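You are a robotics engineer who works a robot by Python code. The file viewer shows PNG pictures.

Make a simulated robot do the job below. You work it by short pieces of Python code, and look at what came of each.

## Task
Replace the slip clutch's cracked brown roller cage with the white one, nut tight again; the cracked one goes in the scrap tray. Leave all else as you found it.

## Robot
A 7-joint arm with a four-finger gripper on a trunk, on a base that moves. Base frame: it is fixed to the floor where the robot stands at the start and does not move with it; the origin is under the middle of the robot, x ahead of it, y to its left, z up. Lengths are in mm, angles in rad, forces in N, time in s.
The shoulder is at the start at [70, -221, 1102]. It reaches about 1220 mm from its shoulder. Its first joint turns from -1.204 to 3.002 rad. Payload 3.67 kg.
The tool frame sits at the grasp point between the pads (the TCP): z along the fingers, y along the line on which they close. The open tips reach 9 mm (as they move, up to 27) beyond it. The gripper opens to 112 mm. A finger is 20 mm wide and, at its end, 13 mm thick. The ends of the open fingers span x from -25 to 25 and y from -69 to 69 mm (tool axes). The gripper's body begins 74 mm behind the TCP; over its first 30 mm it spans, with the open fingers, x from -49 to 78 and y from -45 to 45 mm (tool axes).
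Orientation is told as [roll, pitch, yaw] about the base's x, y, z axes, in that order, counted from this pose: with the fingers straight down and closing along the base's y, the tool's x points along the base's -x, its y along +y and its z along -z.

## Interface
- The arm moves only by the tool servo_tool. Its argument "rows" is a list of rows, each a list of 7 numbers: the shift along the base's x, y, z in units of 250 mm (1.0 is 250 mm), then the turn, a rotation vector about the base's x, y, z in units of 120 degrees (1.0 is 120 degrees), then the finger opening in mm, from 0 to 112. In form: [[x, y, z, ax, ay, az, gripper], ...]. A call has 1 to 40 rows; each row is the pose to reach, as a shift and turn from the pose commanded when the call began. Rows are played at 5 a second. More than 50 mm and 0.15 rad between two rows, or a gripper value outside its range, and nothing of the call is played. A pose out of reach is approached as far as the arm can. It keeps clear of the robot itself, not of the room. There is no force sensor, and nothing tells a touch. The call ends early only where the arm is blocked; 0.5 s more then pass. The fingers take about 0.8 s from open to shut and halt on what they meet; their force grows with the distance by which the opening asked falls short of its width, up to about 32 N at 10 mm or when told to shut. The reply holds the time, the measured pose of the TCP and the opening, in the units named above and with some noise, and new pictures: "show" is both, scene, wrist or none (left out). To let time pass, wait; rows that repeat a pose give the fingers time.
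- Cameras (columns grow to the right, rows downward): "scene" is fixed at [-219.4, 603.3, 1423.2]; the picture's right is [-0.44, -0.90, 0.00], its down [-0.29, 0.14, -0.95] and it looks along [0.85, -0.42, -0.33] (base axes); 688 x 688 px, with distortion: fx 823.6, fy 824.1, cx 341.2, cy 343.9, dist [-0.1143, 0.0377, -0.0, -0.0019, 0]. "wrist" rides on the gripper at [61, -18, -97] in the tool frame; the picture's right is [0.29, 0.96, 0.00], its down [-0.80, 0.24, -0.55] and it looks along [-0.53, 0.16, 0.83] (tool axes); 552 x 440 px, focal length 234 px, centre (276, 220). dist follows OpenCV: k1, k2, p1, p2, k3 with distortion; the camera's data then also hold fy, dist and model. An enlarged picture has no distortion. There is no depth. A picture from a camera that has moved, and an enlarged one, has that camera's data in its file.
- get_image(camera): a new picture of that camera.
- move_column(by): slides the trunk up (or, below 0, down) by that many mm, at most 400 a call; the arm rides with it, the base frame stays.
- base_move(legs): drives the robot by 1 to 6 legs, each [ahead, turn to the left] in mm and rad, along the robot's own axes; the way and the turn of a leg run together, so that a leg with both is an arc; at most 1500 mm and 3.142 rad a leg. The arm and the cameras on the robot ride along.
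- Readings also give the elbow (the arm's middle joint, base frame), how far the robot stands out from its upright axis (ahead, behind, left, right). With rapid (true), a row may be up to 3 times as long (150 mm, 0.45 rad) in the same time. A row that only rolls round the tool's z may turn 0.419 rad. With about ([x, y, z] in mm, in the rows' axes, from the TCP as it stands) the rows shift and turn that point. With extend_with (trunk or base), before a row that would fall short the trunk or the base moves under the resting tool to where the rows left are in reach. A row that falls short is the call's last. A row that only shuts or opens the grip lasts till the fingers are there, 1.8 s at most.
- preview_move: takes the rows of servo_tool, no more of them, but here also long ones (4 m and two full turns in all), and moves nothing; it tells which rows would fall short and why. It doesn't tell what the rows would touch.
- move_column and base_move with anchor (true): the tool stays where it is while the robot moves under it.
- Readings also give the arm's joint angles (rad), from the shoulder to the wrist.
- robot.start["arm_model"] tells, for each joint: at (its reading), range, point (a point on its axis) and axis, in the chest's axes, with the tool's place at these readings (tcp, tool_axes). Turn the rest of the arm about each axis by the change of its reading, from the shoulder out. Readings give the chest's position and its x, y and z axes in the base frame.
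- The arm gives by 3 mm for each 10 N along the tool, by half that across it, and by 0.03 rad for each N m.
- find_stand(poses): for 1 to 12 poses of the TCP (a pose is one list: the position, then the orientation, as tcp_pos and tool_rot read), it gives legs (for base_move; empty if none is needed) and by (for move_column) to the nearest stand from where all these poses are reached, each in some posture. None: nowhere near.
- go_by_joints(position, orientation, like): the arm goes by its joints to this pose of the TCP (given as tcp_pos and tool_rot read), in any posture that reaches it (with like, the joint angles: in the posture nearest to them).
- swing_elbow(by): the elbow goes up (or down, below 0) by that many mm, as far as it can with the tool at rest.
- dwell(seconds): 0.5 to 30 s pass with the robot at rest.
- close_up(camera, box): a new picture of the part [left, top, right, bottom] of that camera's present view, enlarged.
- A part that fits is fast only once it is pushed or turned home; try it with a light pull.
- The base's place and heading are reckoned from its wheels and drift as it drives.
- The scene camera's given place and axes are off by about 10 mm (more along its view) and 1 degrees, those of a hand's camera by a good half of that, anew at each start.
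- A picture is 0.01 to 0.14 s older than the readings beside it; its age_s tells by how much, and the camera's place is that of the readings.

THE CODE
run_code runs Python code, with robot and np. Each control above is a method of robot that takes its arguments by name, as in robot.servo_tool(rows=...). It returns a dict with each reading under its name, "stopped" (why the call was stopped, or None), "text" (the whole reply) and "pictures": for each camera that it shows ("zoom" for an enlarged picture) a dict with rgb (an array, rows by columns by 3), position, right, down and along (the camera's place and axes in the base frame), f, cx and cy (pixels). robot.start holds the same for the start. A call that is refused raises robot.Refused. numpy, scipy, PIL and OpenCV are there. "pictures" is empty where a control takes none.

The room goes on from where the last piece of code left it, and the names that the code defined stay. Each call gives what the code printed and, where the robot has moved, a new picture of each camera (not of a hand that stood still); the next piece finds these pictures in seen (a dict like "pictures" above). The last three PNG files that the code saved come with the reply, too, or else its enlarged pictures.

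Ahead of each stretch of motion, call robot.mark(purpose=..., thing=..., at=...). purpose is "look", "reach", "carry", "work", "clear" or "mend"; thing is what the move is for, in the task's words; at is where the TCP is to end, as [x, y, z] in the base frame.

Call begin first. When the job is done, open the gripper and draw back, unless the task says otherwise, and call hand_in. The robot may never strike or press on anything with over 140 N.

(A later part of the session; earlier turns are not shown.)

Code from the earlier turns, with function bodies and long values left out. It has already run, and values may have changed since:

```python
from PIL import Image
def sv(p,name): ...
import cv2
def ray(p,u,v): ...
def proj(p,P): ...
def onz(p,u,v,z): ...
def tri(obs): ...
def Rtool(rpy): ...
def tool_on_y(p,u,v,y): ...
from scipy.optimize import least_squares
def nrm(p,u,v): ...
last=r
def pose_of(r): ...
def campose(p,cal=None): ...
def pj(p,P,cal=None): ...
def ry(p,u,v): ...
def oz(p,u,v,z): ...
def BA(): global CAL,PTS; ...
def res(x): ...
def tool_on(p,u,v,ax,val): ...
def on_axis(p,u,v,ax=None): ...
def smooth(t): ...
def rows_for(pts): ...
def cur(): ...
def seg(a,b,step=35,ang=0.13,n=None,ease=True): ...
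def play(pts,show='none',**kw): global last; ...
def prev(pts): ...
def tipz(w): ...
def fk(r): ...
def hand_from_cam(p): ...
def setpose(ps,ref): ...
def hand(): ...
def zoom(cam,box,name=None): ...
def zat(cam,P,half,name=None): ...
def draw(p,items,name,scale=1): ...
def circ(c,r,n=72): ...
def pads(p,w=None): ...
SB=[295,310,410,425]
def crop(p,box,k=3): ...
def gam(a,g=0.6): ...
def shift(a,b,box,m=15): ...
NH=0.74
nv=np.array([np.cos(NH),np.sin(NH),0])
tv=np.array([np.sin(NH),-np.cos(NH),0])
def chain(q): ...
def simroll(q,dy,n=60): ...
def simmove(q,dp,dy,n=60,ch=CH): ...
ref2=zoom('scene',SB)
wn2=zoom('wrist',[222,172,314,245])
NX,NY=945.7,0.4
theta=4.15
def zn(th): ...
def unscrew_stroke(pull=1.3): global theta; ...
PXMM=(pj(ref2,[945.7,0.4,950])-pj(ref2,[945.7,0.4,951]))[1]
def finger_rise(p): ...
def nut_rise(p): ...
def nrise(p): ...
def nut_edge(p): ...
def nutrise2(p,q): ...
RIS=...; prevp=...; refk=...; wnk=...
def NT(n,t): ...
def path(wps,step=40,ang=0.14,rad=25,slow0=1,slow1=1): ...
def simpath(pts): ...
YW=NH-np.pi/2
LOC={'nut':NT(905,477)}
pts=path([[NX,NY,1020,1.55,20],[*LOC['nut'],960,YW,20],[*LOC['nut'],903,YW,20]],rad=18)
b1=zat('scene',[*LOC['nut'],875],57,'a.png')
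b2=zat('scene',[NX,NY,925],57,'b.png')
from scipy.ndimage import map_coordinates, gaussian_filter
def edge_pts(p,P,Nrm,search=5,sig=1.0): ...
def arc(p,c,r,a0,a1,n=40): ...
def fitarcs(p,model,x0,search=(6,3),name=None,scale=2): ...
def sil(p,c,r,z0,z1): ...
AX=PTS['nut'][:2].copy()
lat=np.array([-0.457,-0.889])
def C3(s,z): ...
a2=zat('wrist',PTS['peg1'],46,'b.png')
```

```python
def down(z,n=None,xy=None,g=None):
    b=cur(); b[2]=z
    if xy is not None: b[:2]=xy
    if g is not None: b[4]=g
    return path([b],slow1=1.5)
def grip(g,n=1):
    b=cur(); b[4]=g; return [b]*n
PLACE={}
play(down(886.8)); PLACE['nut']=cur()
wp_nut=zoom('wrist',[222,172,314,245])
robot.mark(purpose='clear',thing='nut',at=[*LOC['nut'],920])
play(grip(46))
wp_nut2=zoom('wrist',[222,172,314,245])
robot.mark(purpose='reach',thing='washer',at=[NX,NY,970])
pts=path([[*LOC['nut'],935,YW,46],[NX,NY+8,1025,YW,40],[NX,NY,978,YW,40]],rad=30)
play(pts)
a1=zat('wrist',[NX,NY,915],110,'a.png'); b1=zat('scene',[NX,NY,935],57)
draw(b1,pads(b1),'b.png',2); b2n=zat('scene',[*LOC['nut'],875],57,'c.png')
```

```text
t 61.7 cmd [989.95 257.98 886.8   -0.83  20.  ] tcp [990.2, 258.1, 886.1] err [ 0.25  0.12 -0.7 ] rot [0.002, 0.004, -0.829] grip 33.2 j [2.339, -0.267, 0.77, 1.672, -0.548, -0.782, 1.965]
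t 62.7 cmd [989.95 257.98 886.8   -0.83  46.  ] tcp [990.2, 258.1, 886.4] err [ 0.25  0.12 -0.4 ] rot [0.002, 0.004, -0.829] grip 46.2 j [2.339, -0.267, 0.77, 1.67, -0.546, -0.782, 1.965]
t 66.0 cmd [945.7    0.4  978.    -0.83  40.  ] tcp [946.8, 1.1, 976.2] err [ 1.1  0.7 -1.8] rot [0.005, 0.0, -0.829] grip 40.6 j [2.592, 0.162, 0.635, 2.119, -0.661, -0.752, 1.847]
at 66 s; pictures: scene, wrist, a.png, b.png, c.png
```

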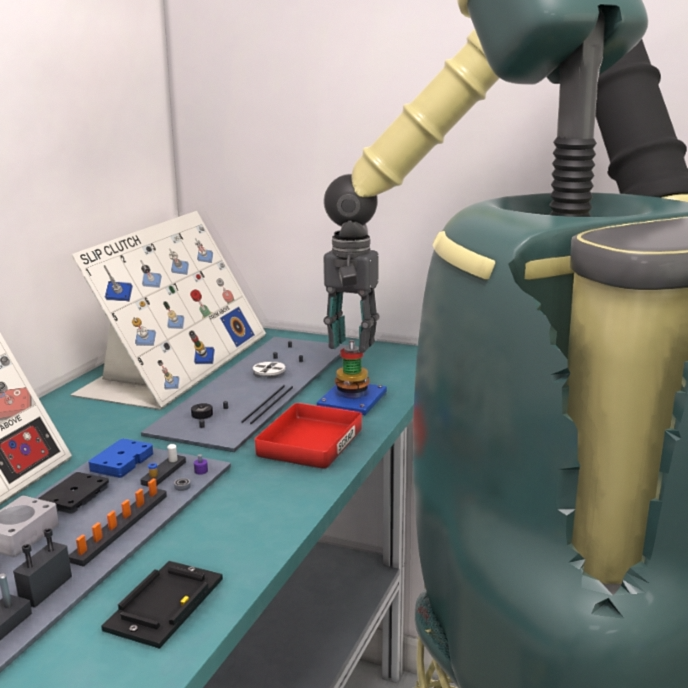

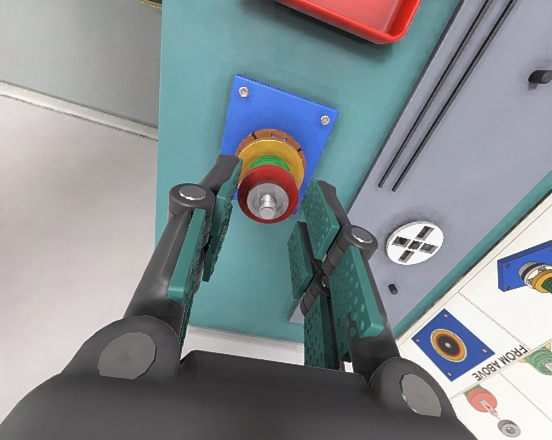

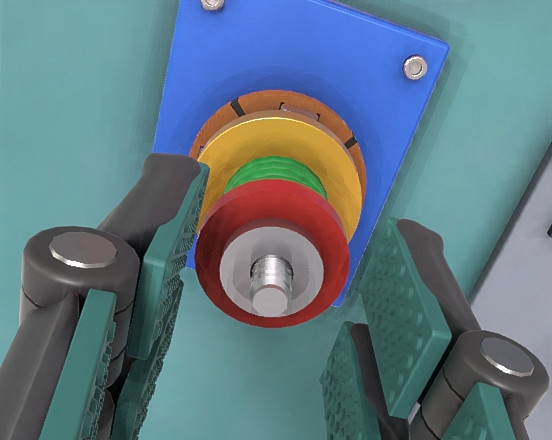

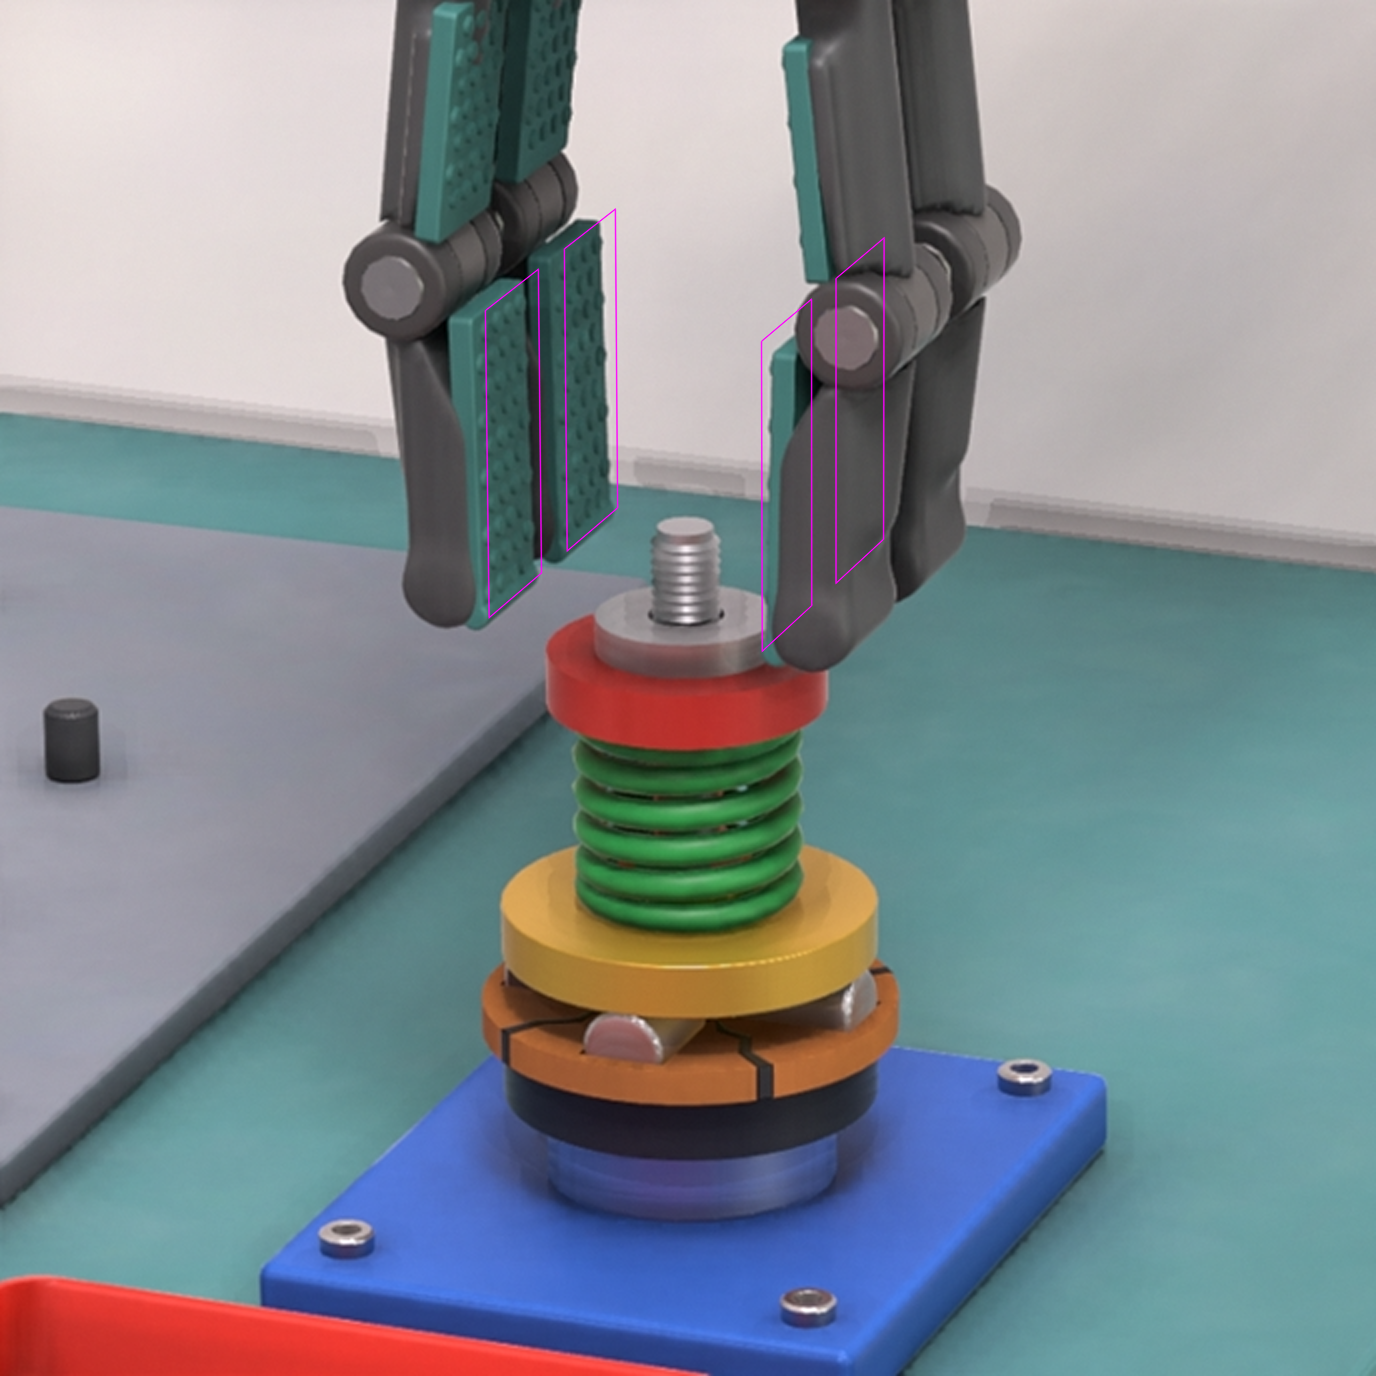

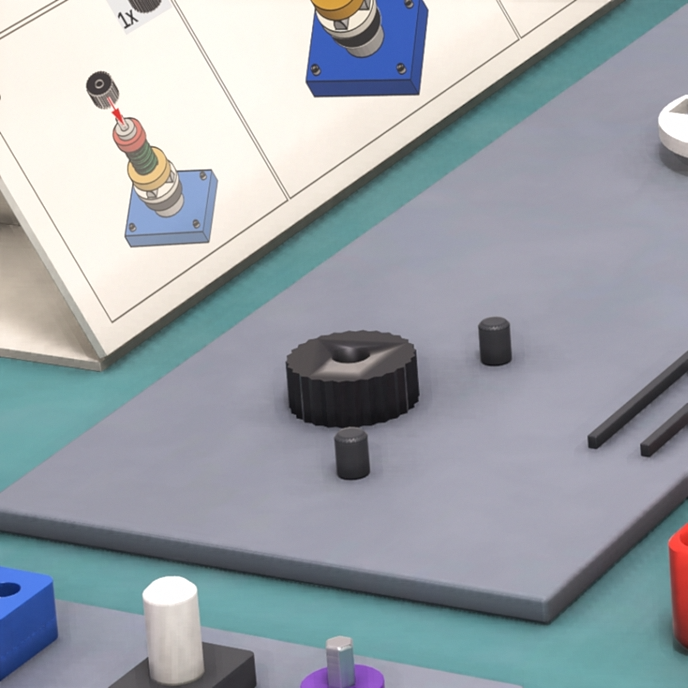

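```python
print(b1['tp'],tipz(40.6))
def find_screw(p,P,rad=3.9):
    x,e=fitarcs(p,lambda x:[([x[0],x[1],P[2]],x[2],100,260)],[P[0],P[1],rad],search=(5,2))
    return x,e
def relfit(p,circles,free_r=True,name=None,search=(10,4,2)):
    """circles: (r,z,a0,a1) about the shaft; returns xy of the axis (and dz) in this picture's pose"""
    return fitarcs(p,lambda x:[([x[0],x[1],z+x[2]],r,a0,a1) for r,z,a0,a1 in circles],[AXC[0],AXC[1],0],search=search,name=name)
AXC=AX+0.65*lat; print(AXC)
a2=zat('wrist',[NX,NY,925],62)
for n,m in [('washer',(12.9,945.8,50,310)),('cap',(19.85,940.8,110,250)),('capfull',(19.85,940.8,0,360))]:
    x,e=fitarcs(a2,lambda x:[([x[0],x[1],m[1]],x[2],m[2],m[3])],[*AXC,m[0]],search=(12,5,2)); print(n,x,e,a2['Rt'].T@(np.array([x[0],x[1],m[1]])-a2['tp']))
x,e=relfit(a2,[(12.9,945.8,50,310),(19.85,940.8,90,270),(19.85,932.8,-40,40),(29.75,888.2,-40,40),(26.75,902.7,-10,60)],name='a.png'); print(x,e,a2['Rt'].T@(np.array([x[0],x[1],945.8+x[2]])-a2['tp']))
a3=zoom('wrist',[190,150,350,278]); draw(a3,pads(a3),'b.png',2)
```

```text
[946.28  -0.38 977.5 ] 26.549082355934914
[945.58   0.32]
washer [946.07  -0.3   12.96] 0.10883454028098857 [ 0.17 -0.18 31.7 ]
cap [946.06  -0.31  19.85] 0.15598763031463259 [ 0.17 -0.22 36.7 ]
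capfull [946.07  -0.3   19.85] 0.14928282611609095 [ 0.17 -0.2  36.7 ]
[945.96  -0.24   0.22] 0.20502462981325412 [ 0.29 -0.22 31.48]
at 66 s; pictures: a.png, b.png
```

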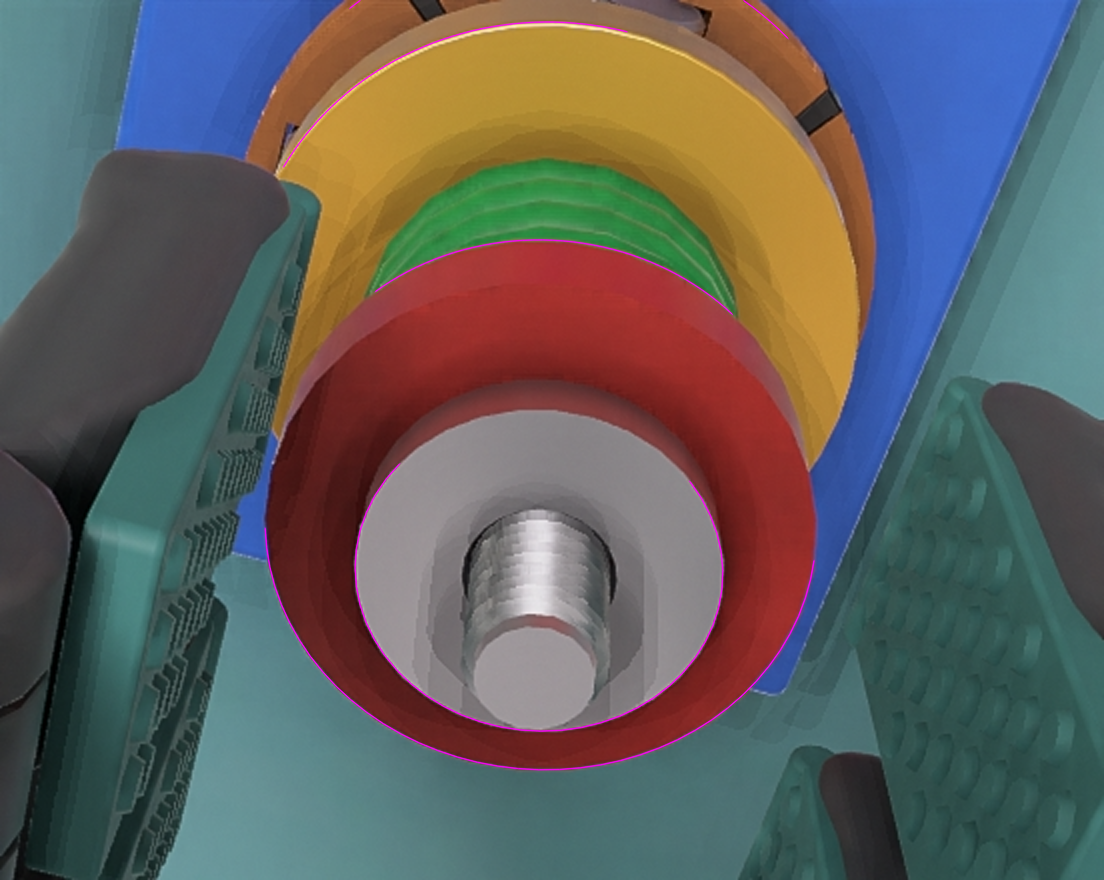

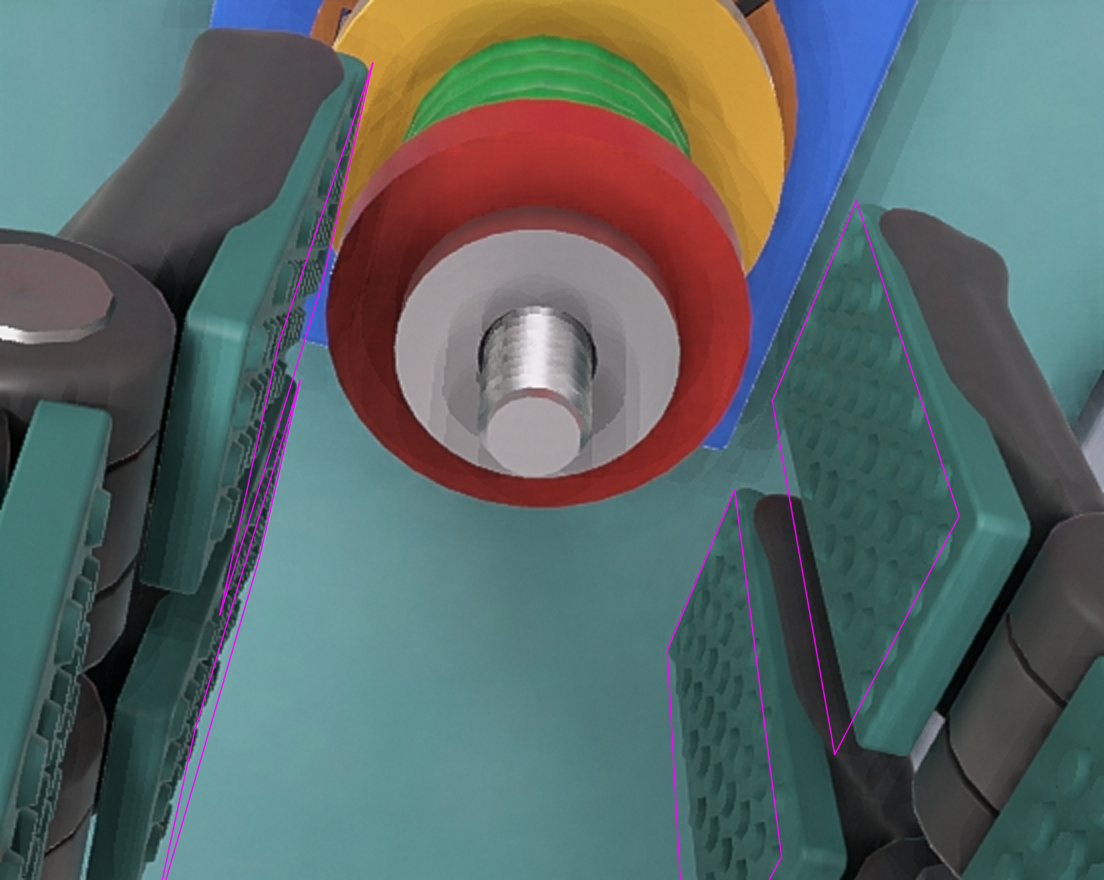

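```python
PICK={}
play(down(970.1,g=33)+[[NX,NY,970.1,YW,16]]); PICK['washer']=cur()
gw0=zoom('wrist',[222,160,314,233]); b1=zat('scene',[NX,NY,935],40,'b.png'); sv(gw0,'a.png')
```

```text
t 67.1 cmd [945.7    0.4  970.1   -0.83  16.  ] tcp [947.2, 0.7, 967.9] err [ 1.5  0.3 -2.2] rot [0.005, 0.002, -0.829] grip 21.7 j [2.583, 0.155, 0.628, 2.121, -0.665, -0.738, 1.848]
at 67 s; pictures: scene, wrist, b.png, a.png
```

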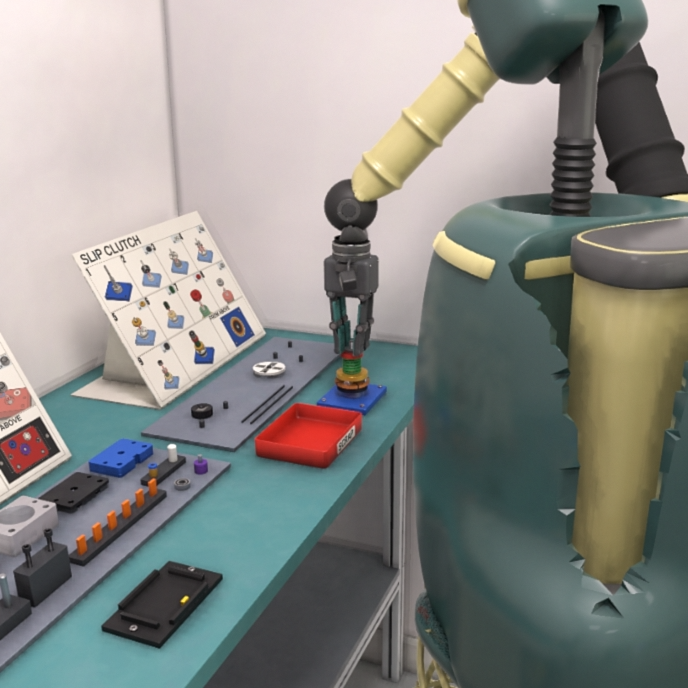

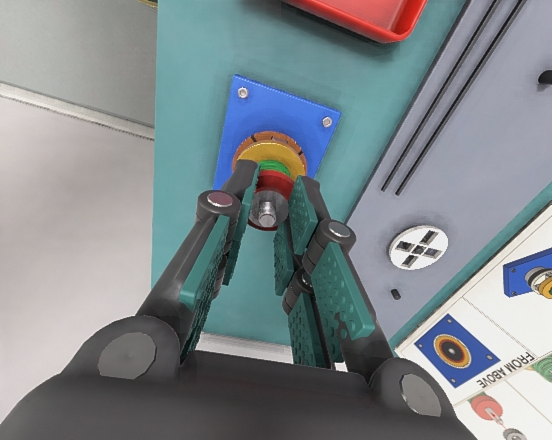

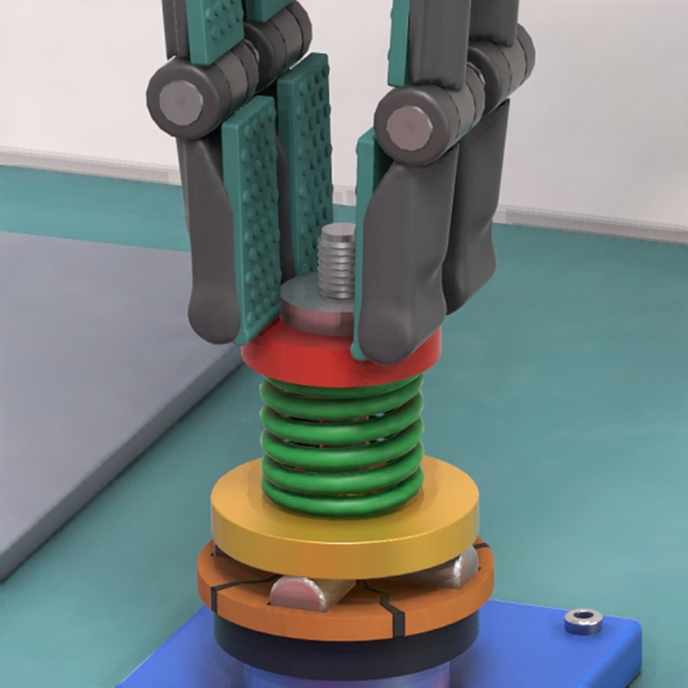

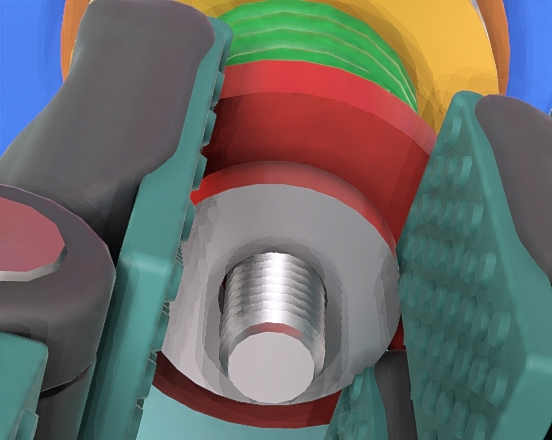

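```python
print('nut shift on release',shift(wp_nut,wp_nut2,(200,370,340,425)),shift(wp_nut,wp_nut2,(200,20,340,70)))
LOC['washer']=NT(885,556)
robot.mark(purpose='carry',thing='washer',at=[*LOC['washer'],885.5])
pts=path([[NX,NY,1016,YW,16],[*LOC['washer'],935,YW,16],[*LOC['washer'],892,YW,16]],rad=18,slow0=1.5)
play(pts)
gw1=zoom('wrist',[222,160,314,233]); b1=zat('scene',[*LOC['washer'],870],40); 
Image.fromarray(np.hstack([gw0['rgb'],gw1['rgb']])).save('a.png')
draw(b1,[(circ([*LOC['washer'],892-29.3],12.9),(255,255,0)),(circ([*PTS['peg2'][:2],857.4],4.4),(255,255,0))],'b.png',1.5)
b2=zat('scene',[NX,NY,925],57,'c.png')
```

```text
nut shift on release (array([-1.13, -4.42]), np.float32(0.9561009)) (array([ 1.74, -3.77]), np.float32(0.9102223))
t 70.5 cmd [1028.45  186.16  892.     -0.83   16.  ] tcp [1028.3, 186.7, 891.2] err [-0.15  0.54 -0.8 ] rot [-0.001, 0.001, -0.829] grip 21.7 j [2.327, -0.157, 0.716, 1.712, -0.595, -0.785, 1.899]
at 71 s; pictures: scene, wrist, a.png, b.png, c.png
```

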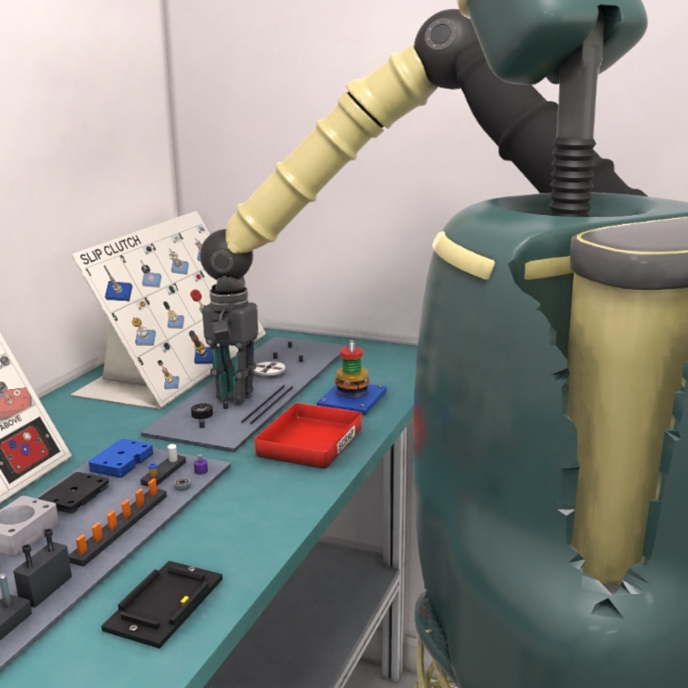

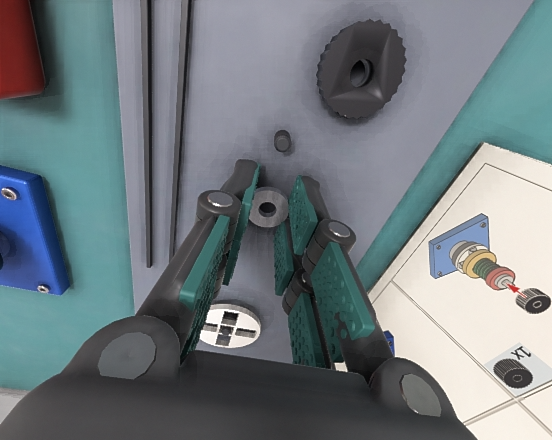

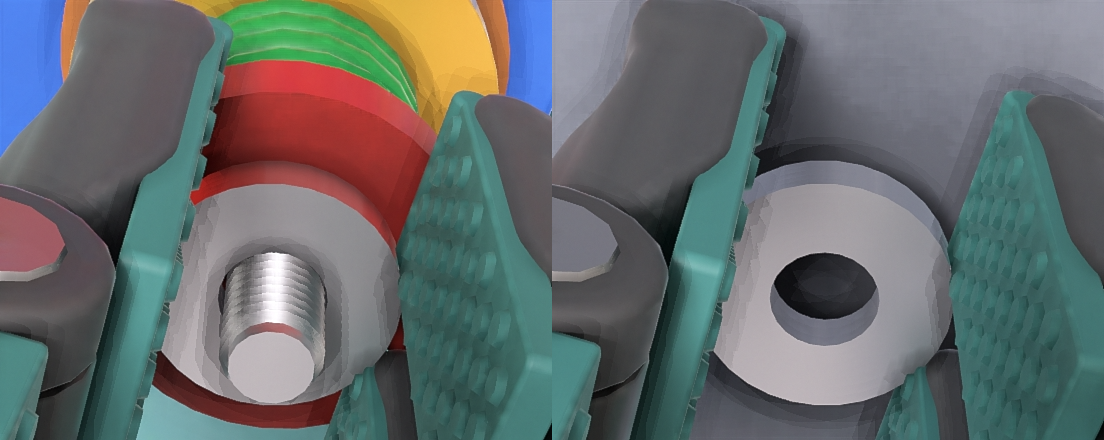

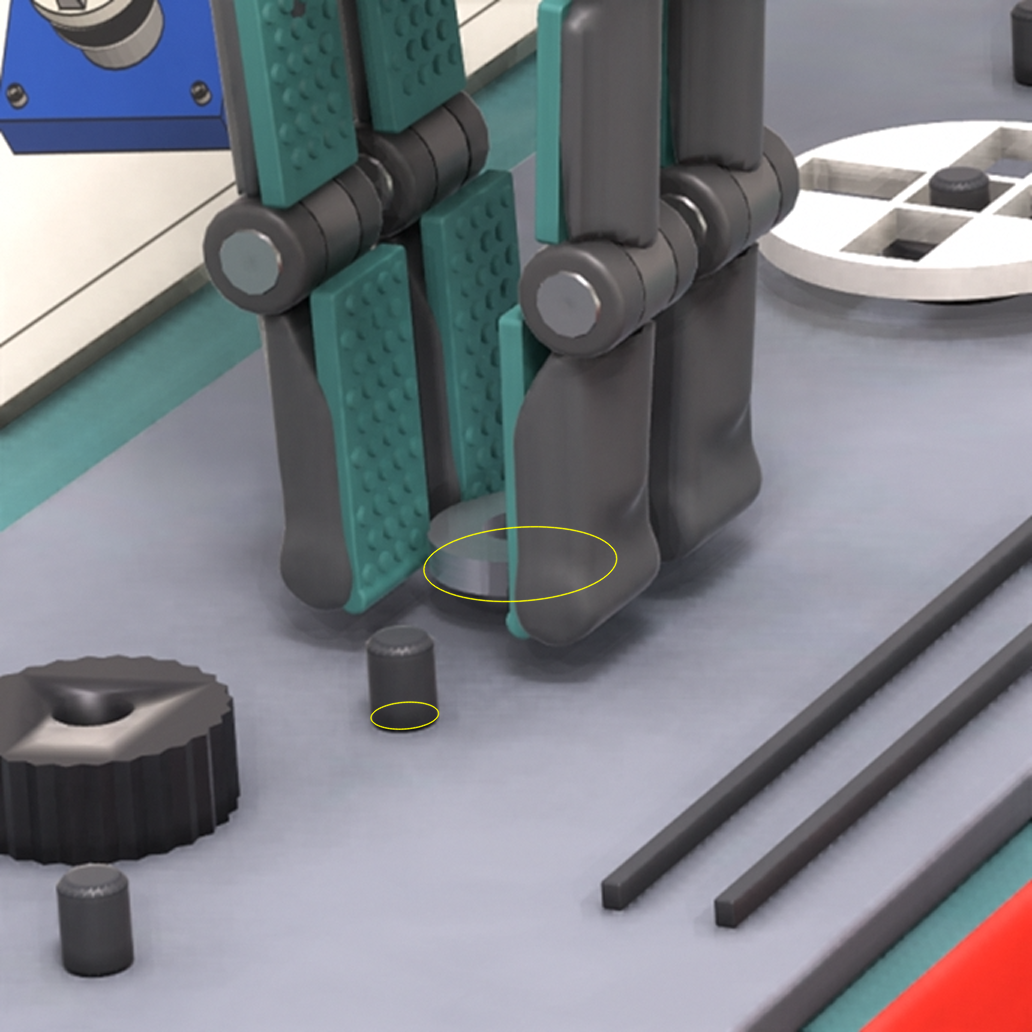

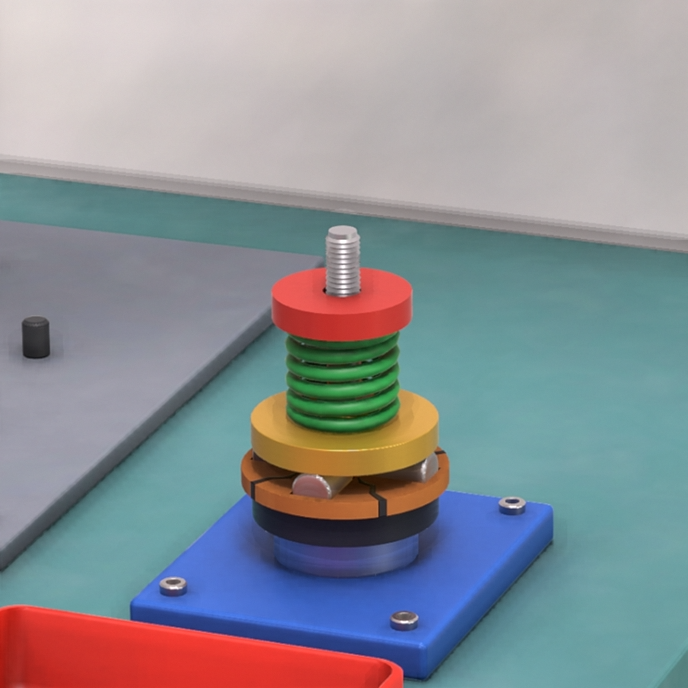

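```python
play(down(885.1)); PLACE['washer']=cur()
g1=zoom('wrist',[222,160,314,233])
robot.mark(purpose='clear',thing='washer',at=[*LOC['washer'],920])
play(grip(36))
g2=zoom('wrist',[222,160,314,233]); print('before',shift(gw1,g1,(210,240,340,360)),'release',shift(g1,g2,(210,240,340,360)))
robot.mark(purpose='reach',thing='red cap',at=[NX,NY,961])
pts=path([[*LOC['washer'],935,YW,38],[NX,NY+6,1022,YW,54],[NX,NY,975,YW,54]],rad=30)
play(pts)
a2=zat('wrist',[NX,NY,925],62)
x,e=relfit(a2,[(19.85,940.8,90,270),(19.85,932.8,-40,40)],name='a.png'); print(x,e,a2['Rt'].T@(np.array([x[0],x[1],940.8+x[2]])-a2['tp']))
b1=zat('scene',[NX,NY,935],57,'b.png'); b2n=zat('scene',[*LOC['washer'],875],57,'c.png')
```

```text
t 71.1 cmd [1028.45  186.16  885.1    -0.83   16.  ] tcp [1029.3, 186.5, 884.6] err [ 0.85  0.34 -0.5 ] rot [-0.001, 0.001, -0.829] grip 21.7 j [2.321, -0.162, 0.709, 1.712, -0.595, -0.775, 1.899]
t 71.7 cmd [1028.45  186.16  885.1    -0.83   36.  ] tcp [1029.6, 186.5, 884.7] err [ 1.15  0.34 -0.4 ] rot [0.001, -0.001, -0.829] grip 35.9 j [2.321, -0.162, 0.709, 1.712, -0.595, -0.773, 1.899]
before (array([-0.04,  0.15]), np.float32(0.9775502)) release (array([-2.4 , -3.96]), np.float32(0.9783246))
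t 74.8 cmd [945.7    0.4  975.    -0.83  54.  ] tcp [947.3, 0.5, 974.4] err [ 1.6  0.1 -0.6] rot [-0.003, -0.002, -0.827] grip 54.4 j [2.588, 0.159, 0.637, 2.115, -0.661, -0.759, 1.847]
[945.9   -0.69  -0.94] 0.16895916545395323 [-0.31 -0.05 34.46]
at 75 s; pictures: scene, wrist, a.png, b.png, c.png
```

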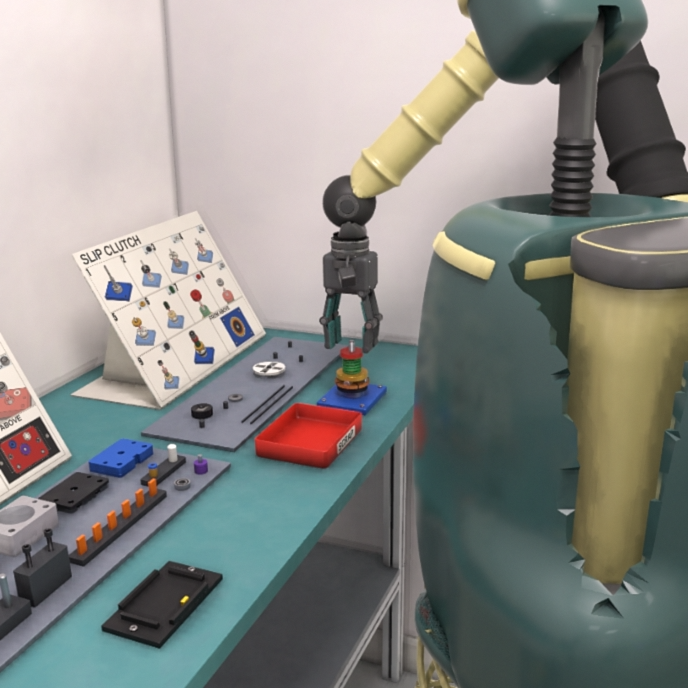

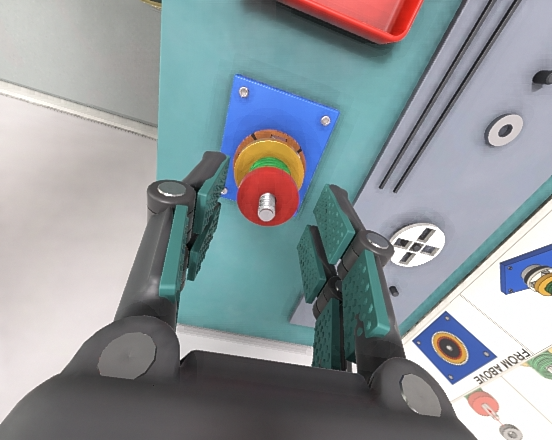

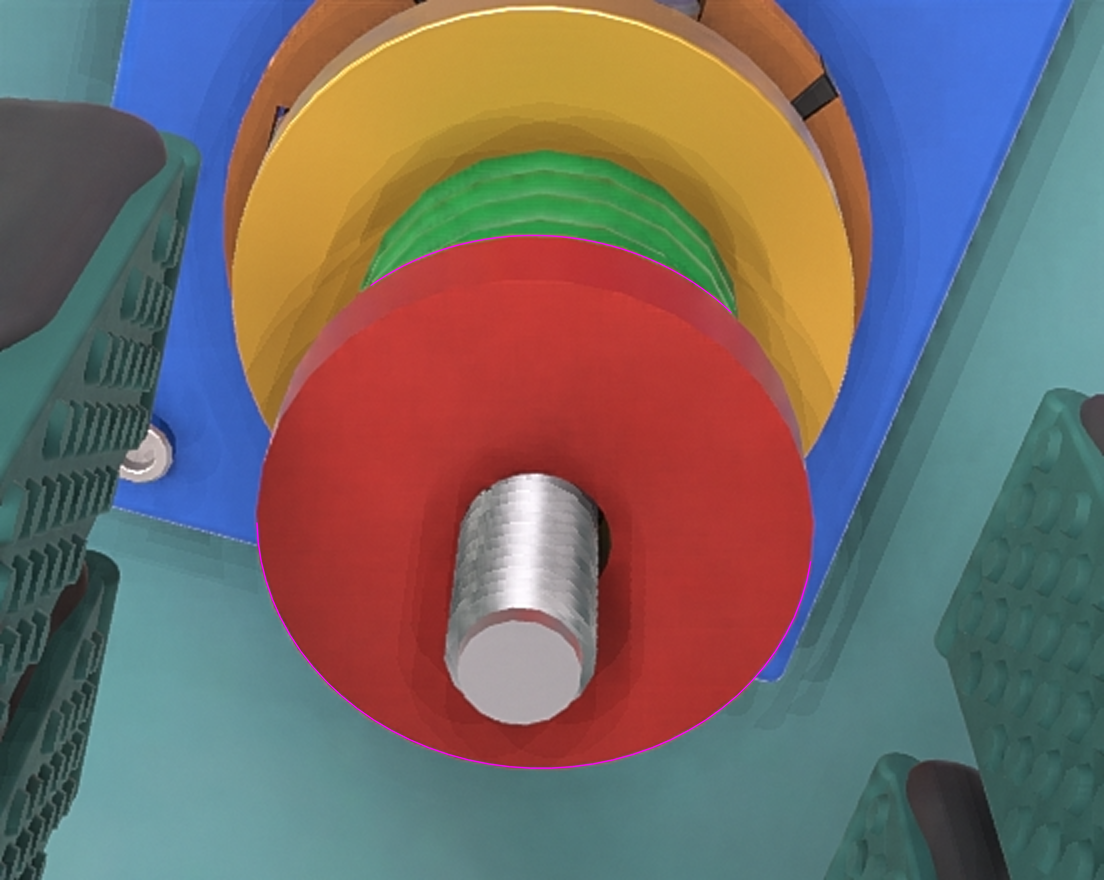

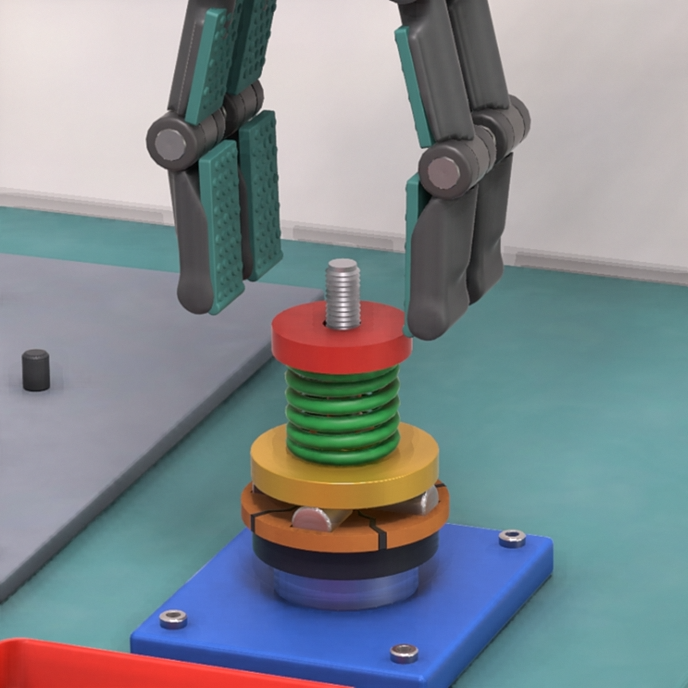

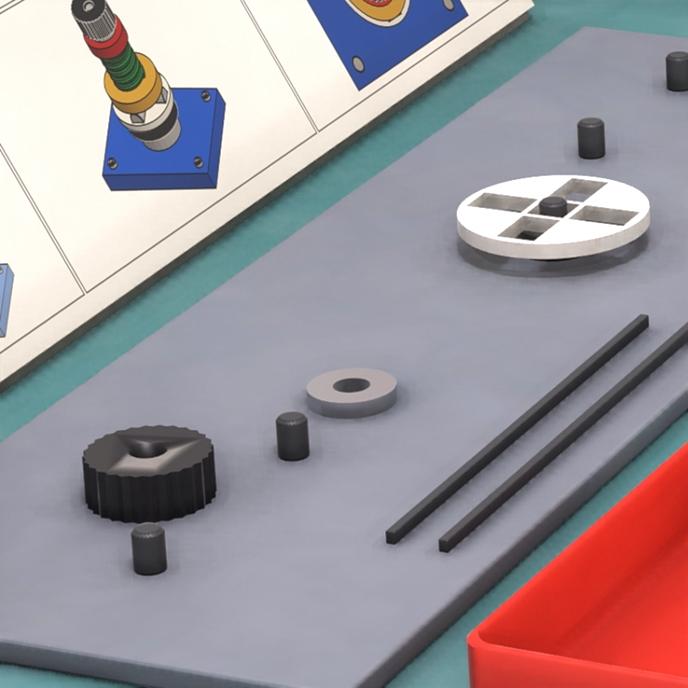

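```python
play(down(961.5,g=47)+[[NX,NY,961.5,YW,30]]); PICK['cap']=cur()
gc0=zoom('wrist',[216,165,320,248])
LOC['cap']=NT(890,612)
robot.mark(purpose='carry',thing='red cap',at=[*LOC['cap'],890])
pts=path([[NX,NY,1030,YW,30],[*LOC['cap'],960,YW,30],[*LOC['cap'],915,YW,30]],rad=14,slow0=1.5)
play(pts)
gc1=zoom('wrist',[216,165,320,248]); b1=zat('scene',[*LOC['cap'],875],45); 
Image.fromarray(np.hstack([gc0['rgb'],gc1['rgb']])).save('a.png')
draw(b1,[(circ([*LOC['cap'],915-28.7],19.85),(255,255,0)),(circ([*LOC['cap'],857],19.85),(255,255,0))],'b.png',1.5)
b2=zat('scene',[NX,NY,925],57,'c.png')
```

```text
t 76.2 cmd [945.7    0.4  961.5   -0.83  30.  ] tcp [947.0, 1.3, 959.6] err [ 1.3  0.9 -1.9] rot [-0.003, 0.0, -0.827] grip 38.2 j [2.574, 0.143, 0.625, 2.121, -0.668, -0.73, 1.852]
t 79.7 cmd [1069.9   148.17  915.     -0.83   30.  ] tcp [1070.1, 148.1, 915.0] err [ 0.2  -0.07  0.  ] rot [-0.003, 0.0, -0.827] grip 38.2 j [2.318, -0.082, 0.698, 1.67, -0.609, -0.85, 1.822]
at 80 s; pictures: scene, wrist, a.png, b.png, c.png
```

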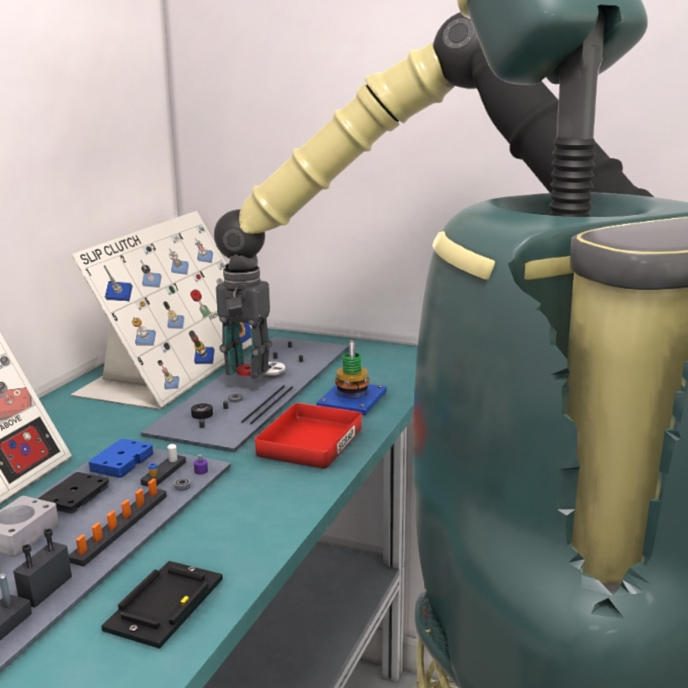

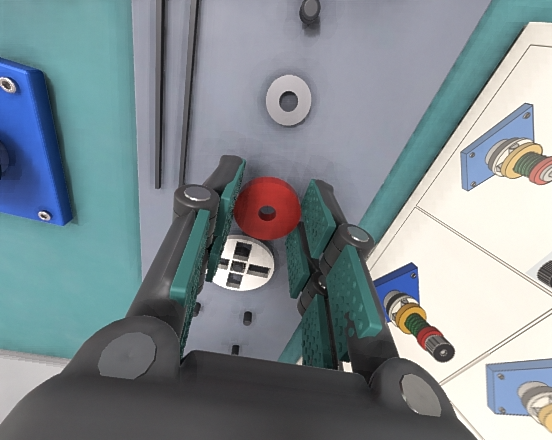

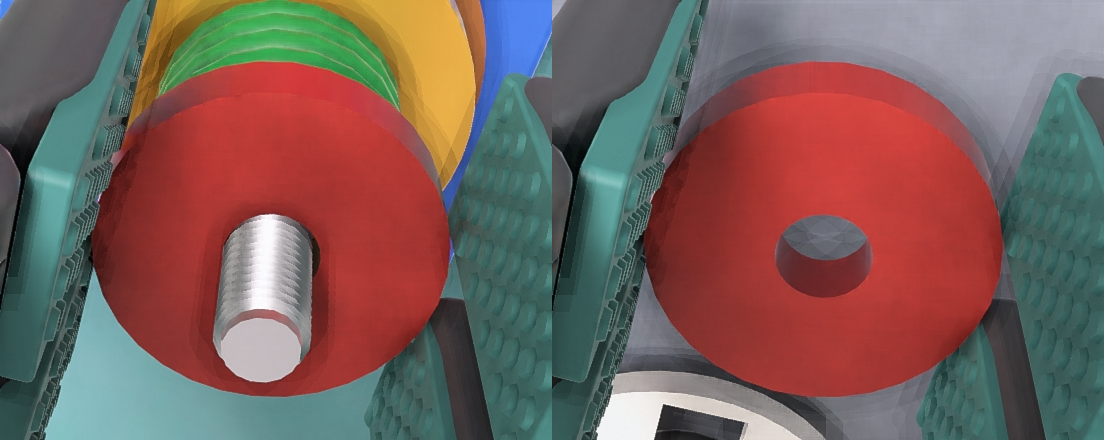

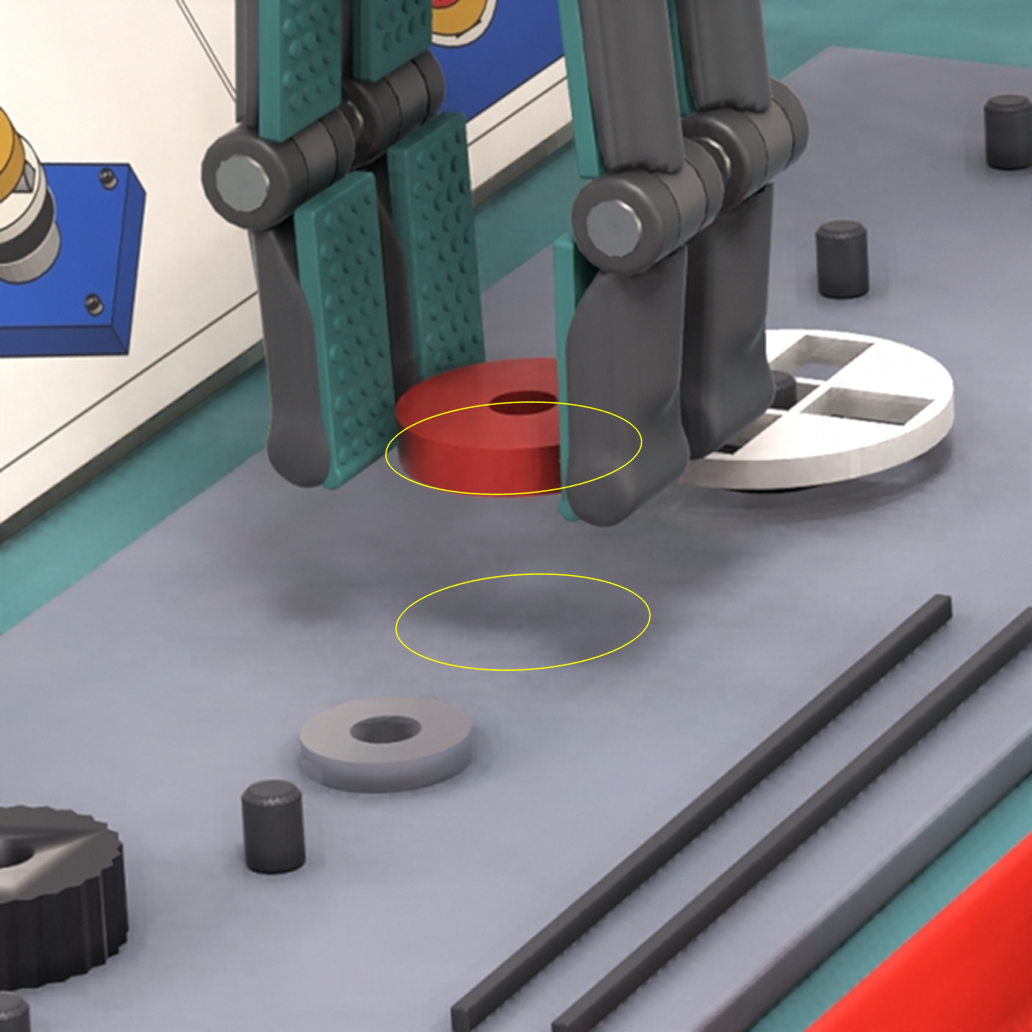

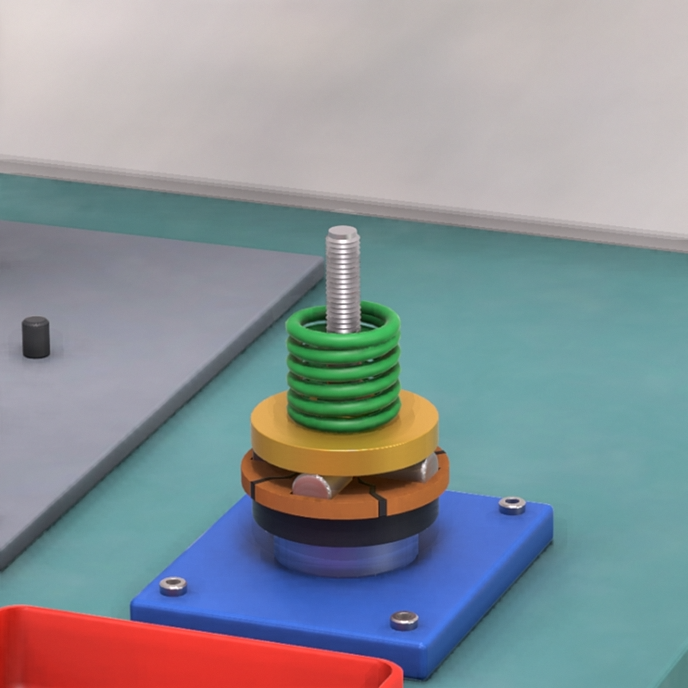

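```python
wcage_a=zat('wrist',PTS['cpeg'],46)
wpegs_a=zoom('wrist',[180,285,272,358])
play(down(883.9)); PLACE['cap']=cur()
g1=zoom('wrist',[216,165,320,248])
robot.mark(purpose='clear',thing='red cap',at=[*LOC['cap'],920])
play(grip(50))
g2=zoom('wrist',[216,165,320,248]); print('before',shift(gc1,g1,(210,200,340,310)),'release',shift(g1,g2,(210,200,340,310)))
robot.mark(purpose='reach',thing='spring',at=[NX,NY,941])
pts=path([[*LOC['cap'],935,YW,50],[NX+3,NY+4,1020,YW,48],[NX,NY,966,YW,48]],rad=30)
play(pts)
a2=zat('wrist',[NX,NY,915],62)
x,e=relfit(a2,[(26.75,902.7,-100,100),(29.75,888.2,-60,60)],name='a.png'); print(x,e,a2['Rt'].T@(np.array([x[0],x[1],902.7+x[2]])-a2['tp']))
b1=zat('scene',[NX,NY,935],57,'b.png')
Image.fromarray(np.hstack([wcage_a['rgb'],wpegs_a['rgb']])).save('c.png')
```

```text
t 81.1 cmd [1069.9   148.17  883.9    -0.83   30.  ] tcp [1070.3, 148.1, 884.2] err [ 0.4  -0.07  0.3 ] rot [-0.001, 0.0, -0.828] grip 38.2 j [2.283, -0.098, 0.677, 1.672, -0.628, -0.806, 1.834]
t 81.7 cmd [1069.9   148.17  883.9    -0.83   50.  ] tcp [1071.3, 148.3, 885.1] err [1.4  0.13 1.2 ] rot [-0.001, 0.0, -0.828] grip 49.1 j [2.283, -0.098, 0.675, 1.672, -0.628, -0.805, 1.834]
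before (array([ 1.9 , -3.21]), np.float32(0.76630247)) release (array([-3.86,  1.02]), np.float32(0.98282766))
t 84.7 cmd [945.7    0.4  966.    -0.83  48.  ] tcp [946.4, 0.3, 964.0] err [ 0.7 -0.1 -2. ] rot [-0.005, 0.002, -0.827] grip 48.1 j [2.576, 0.148, 0.628, 2.119, -0.667, -0.738, 1.85]
[944.78  -0.55   0.44] 0.22547405197823905 [-0.09 -0.3  61.44]
at 85 s; pictures: scene, wrist, a.png, b.png, c.png
```

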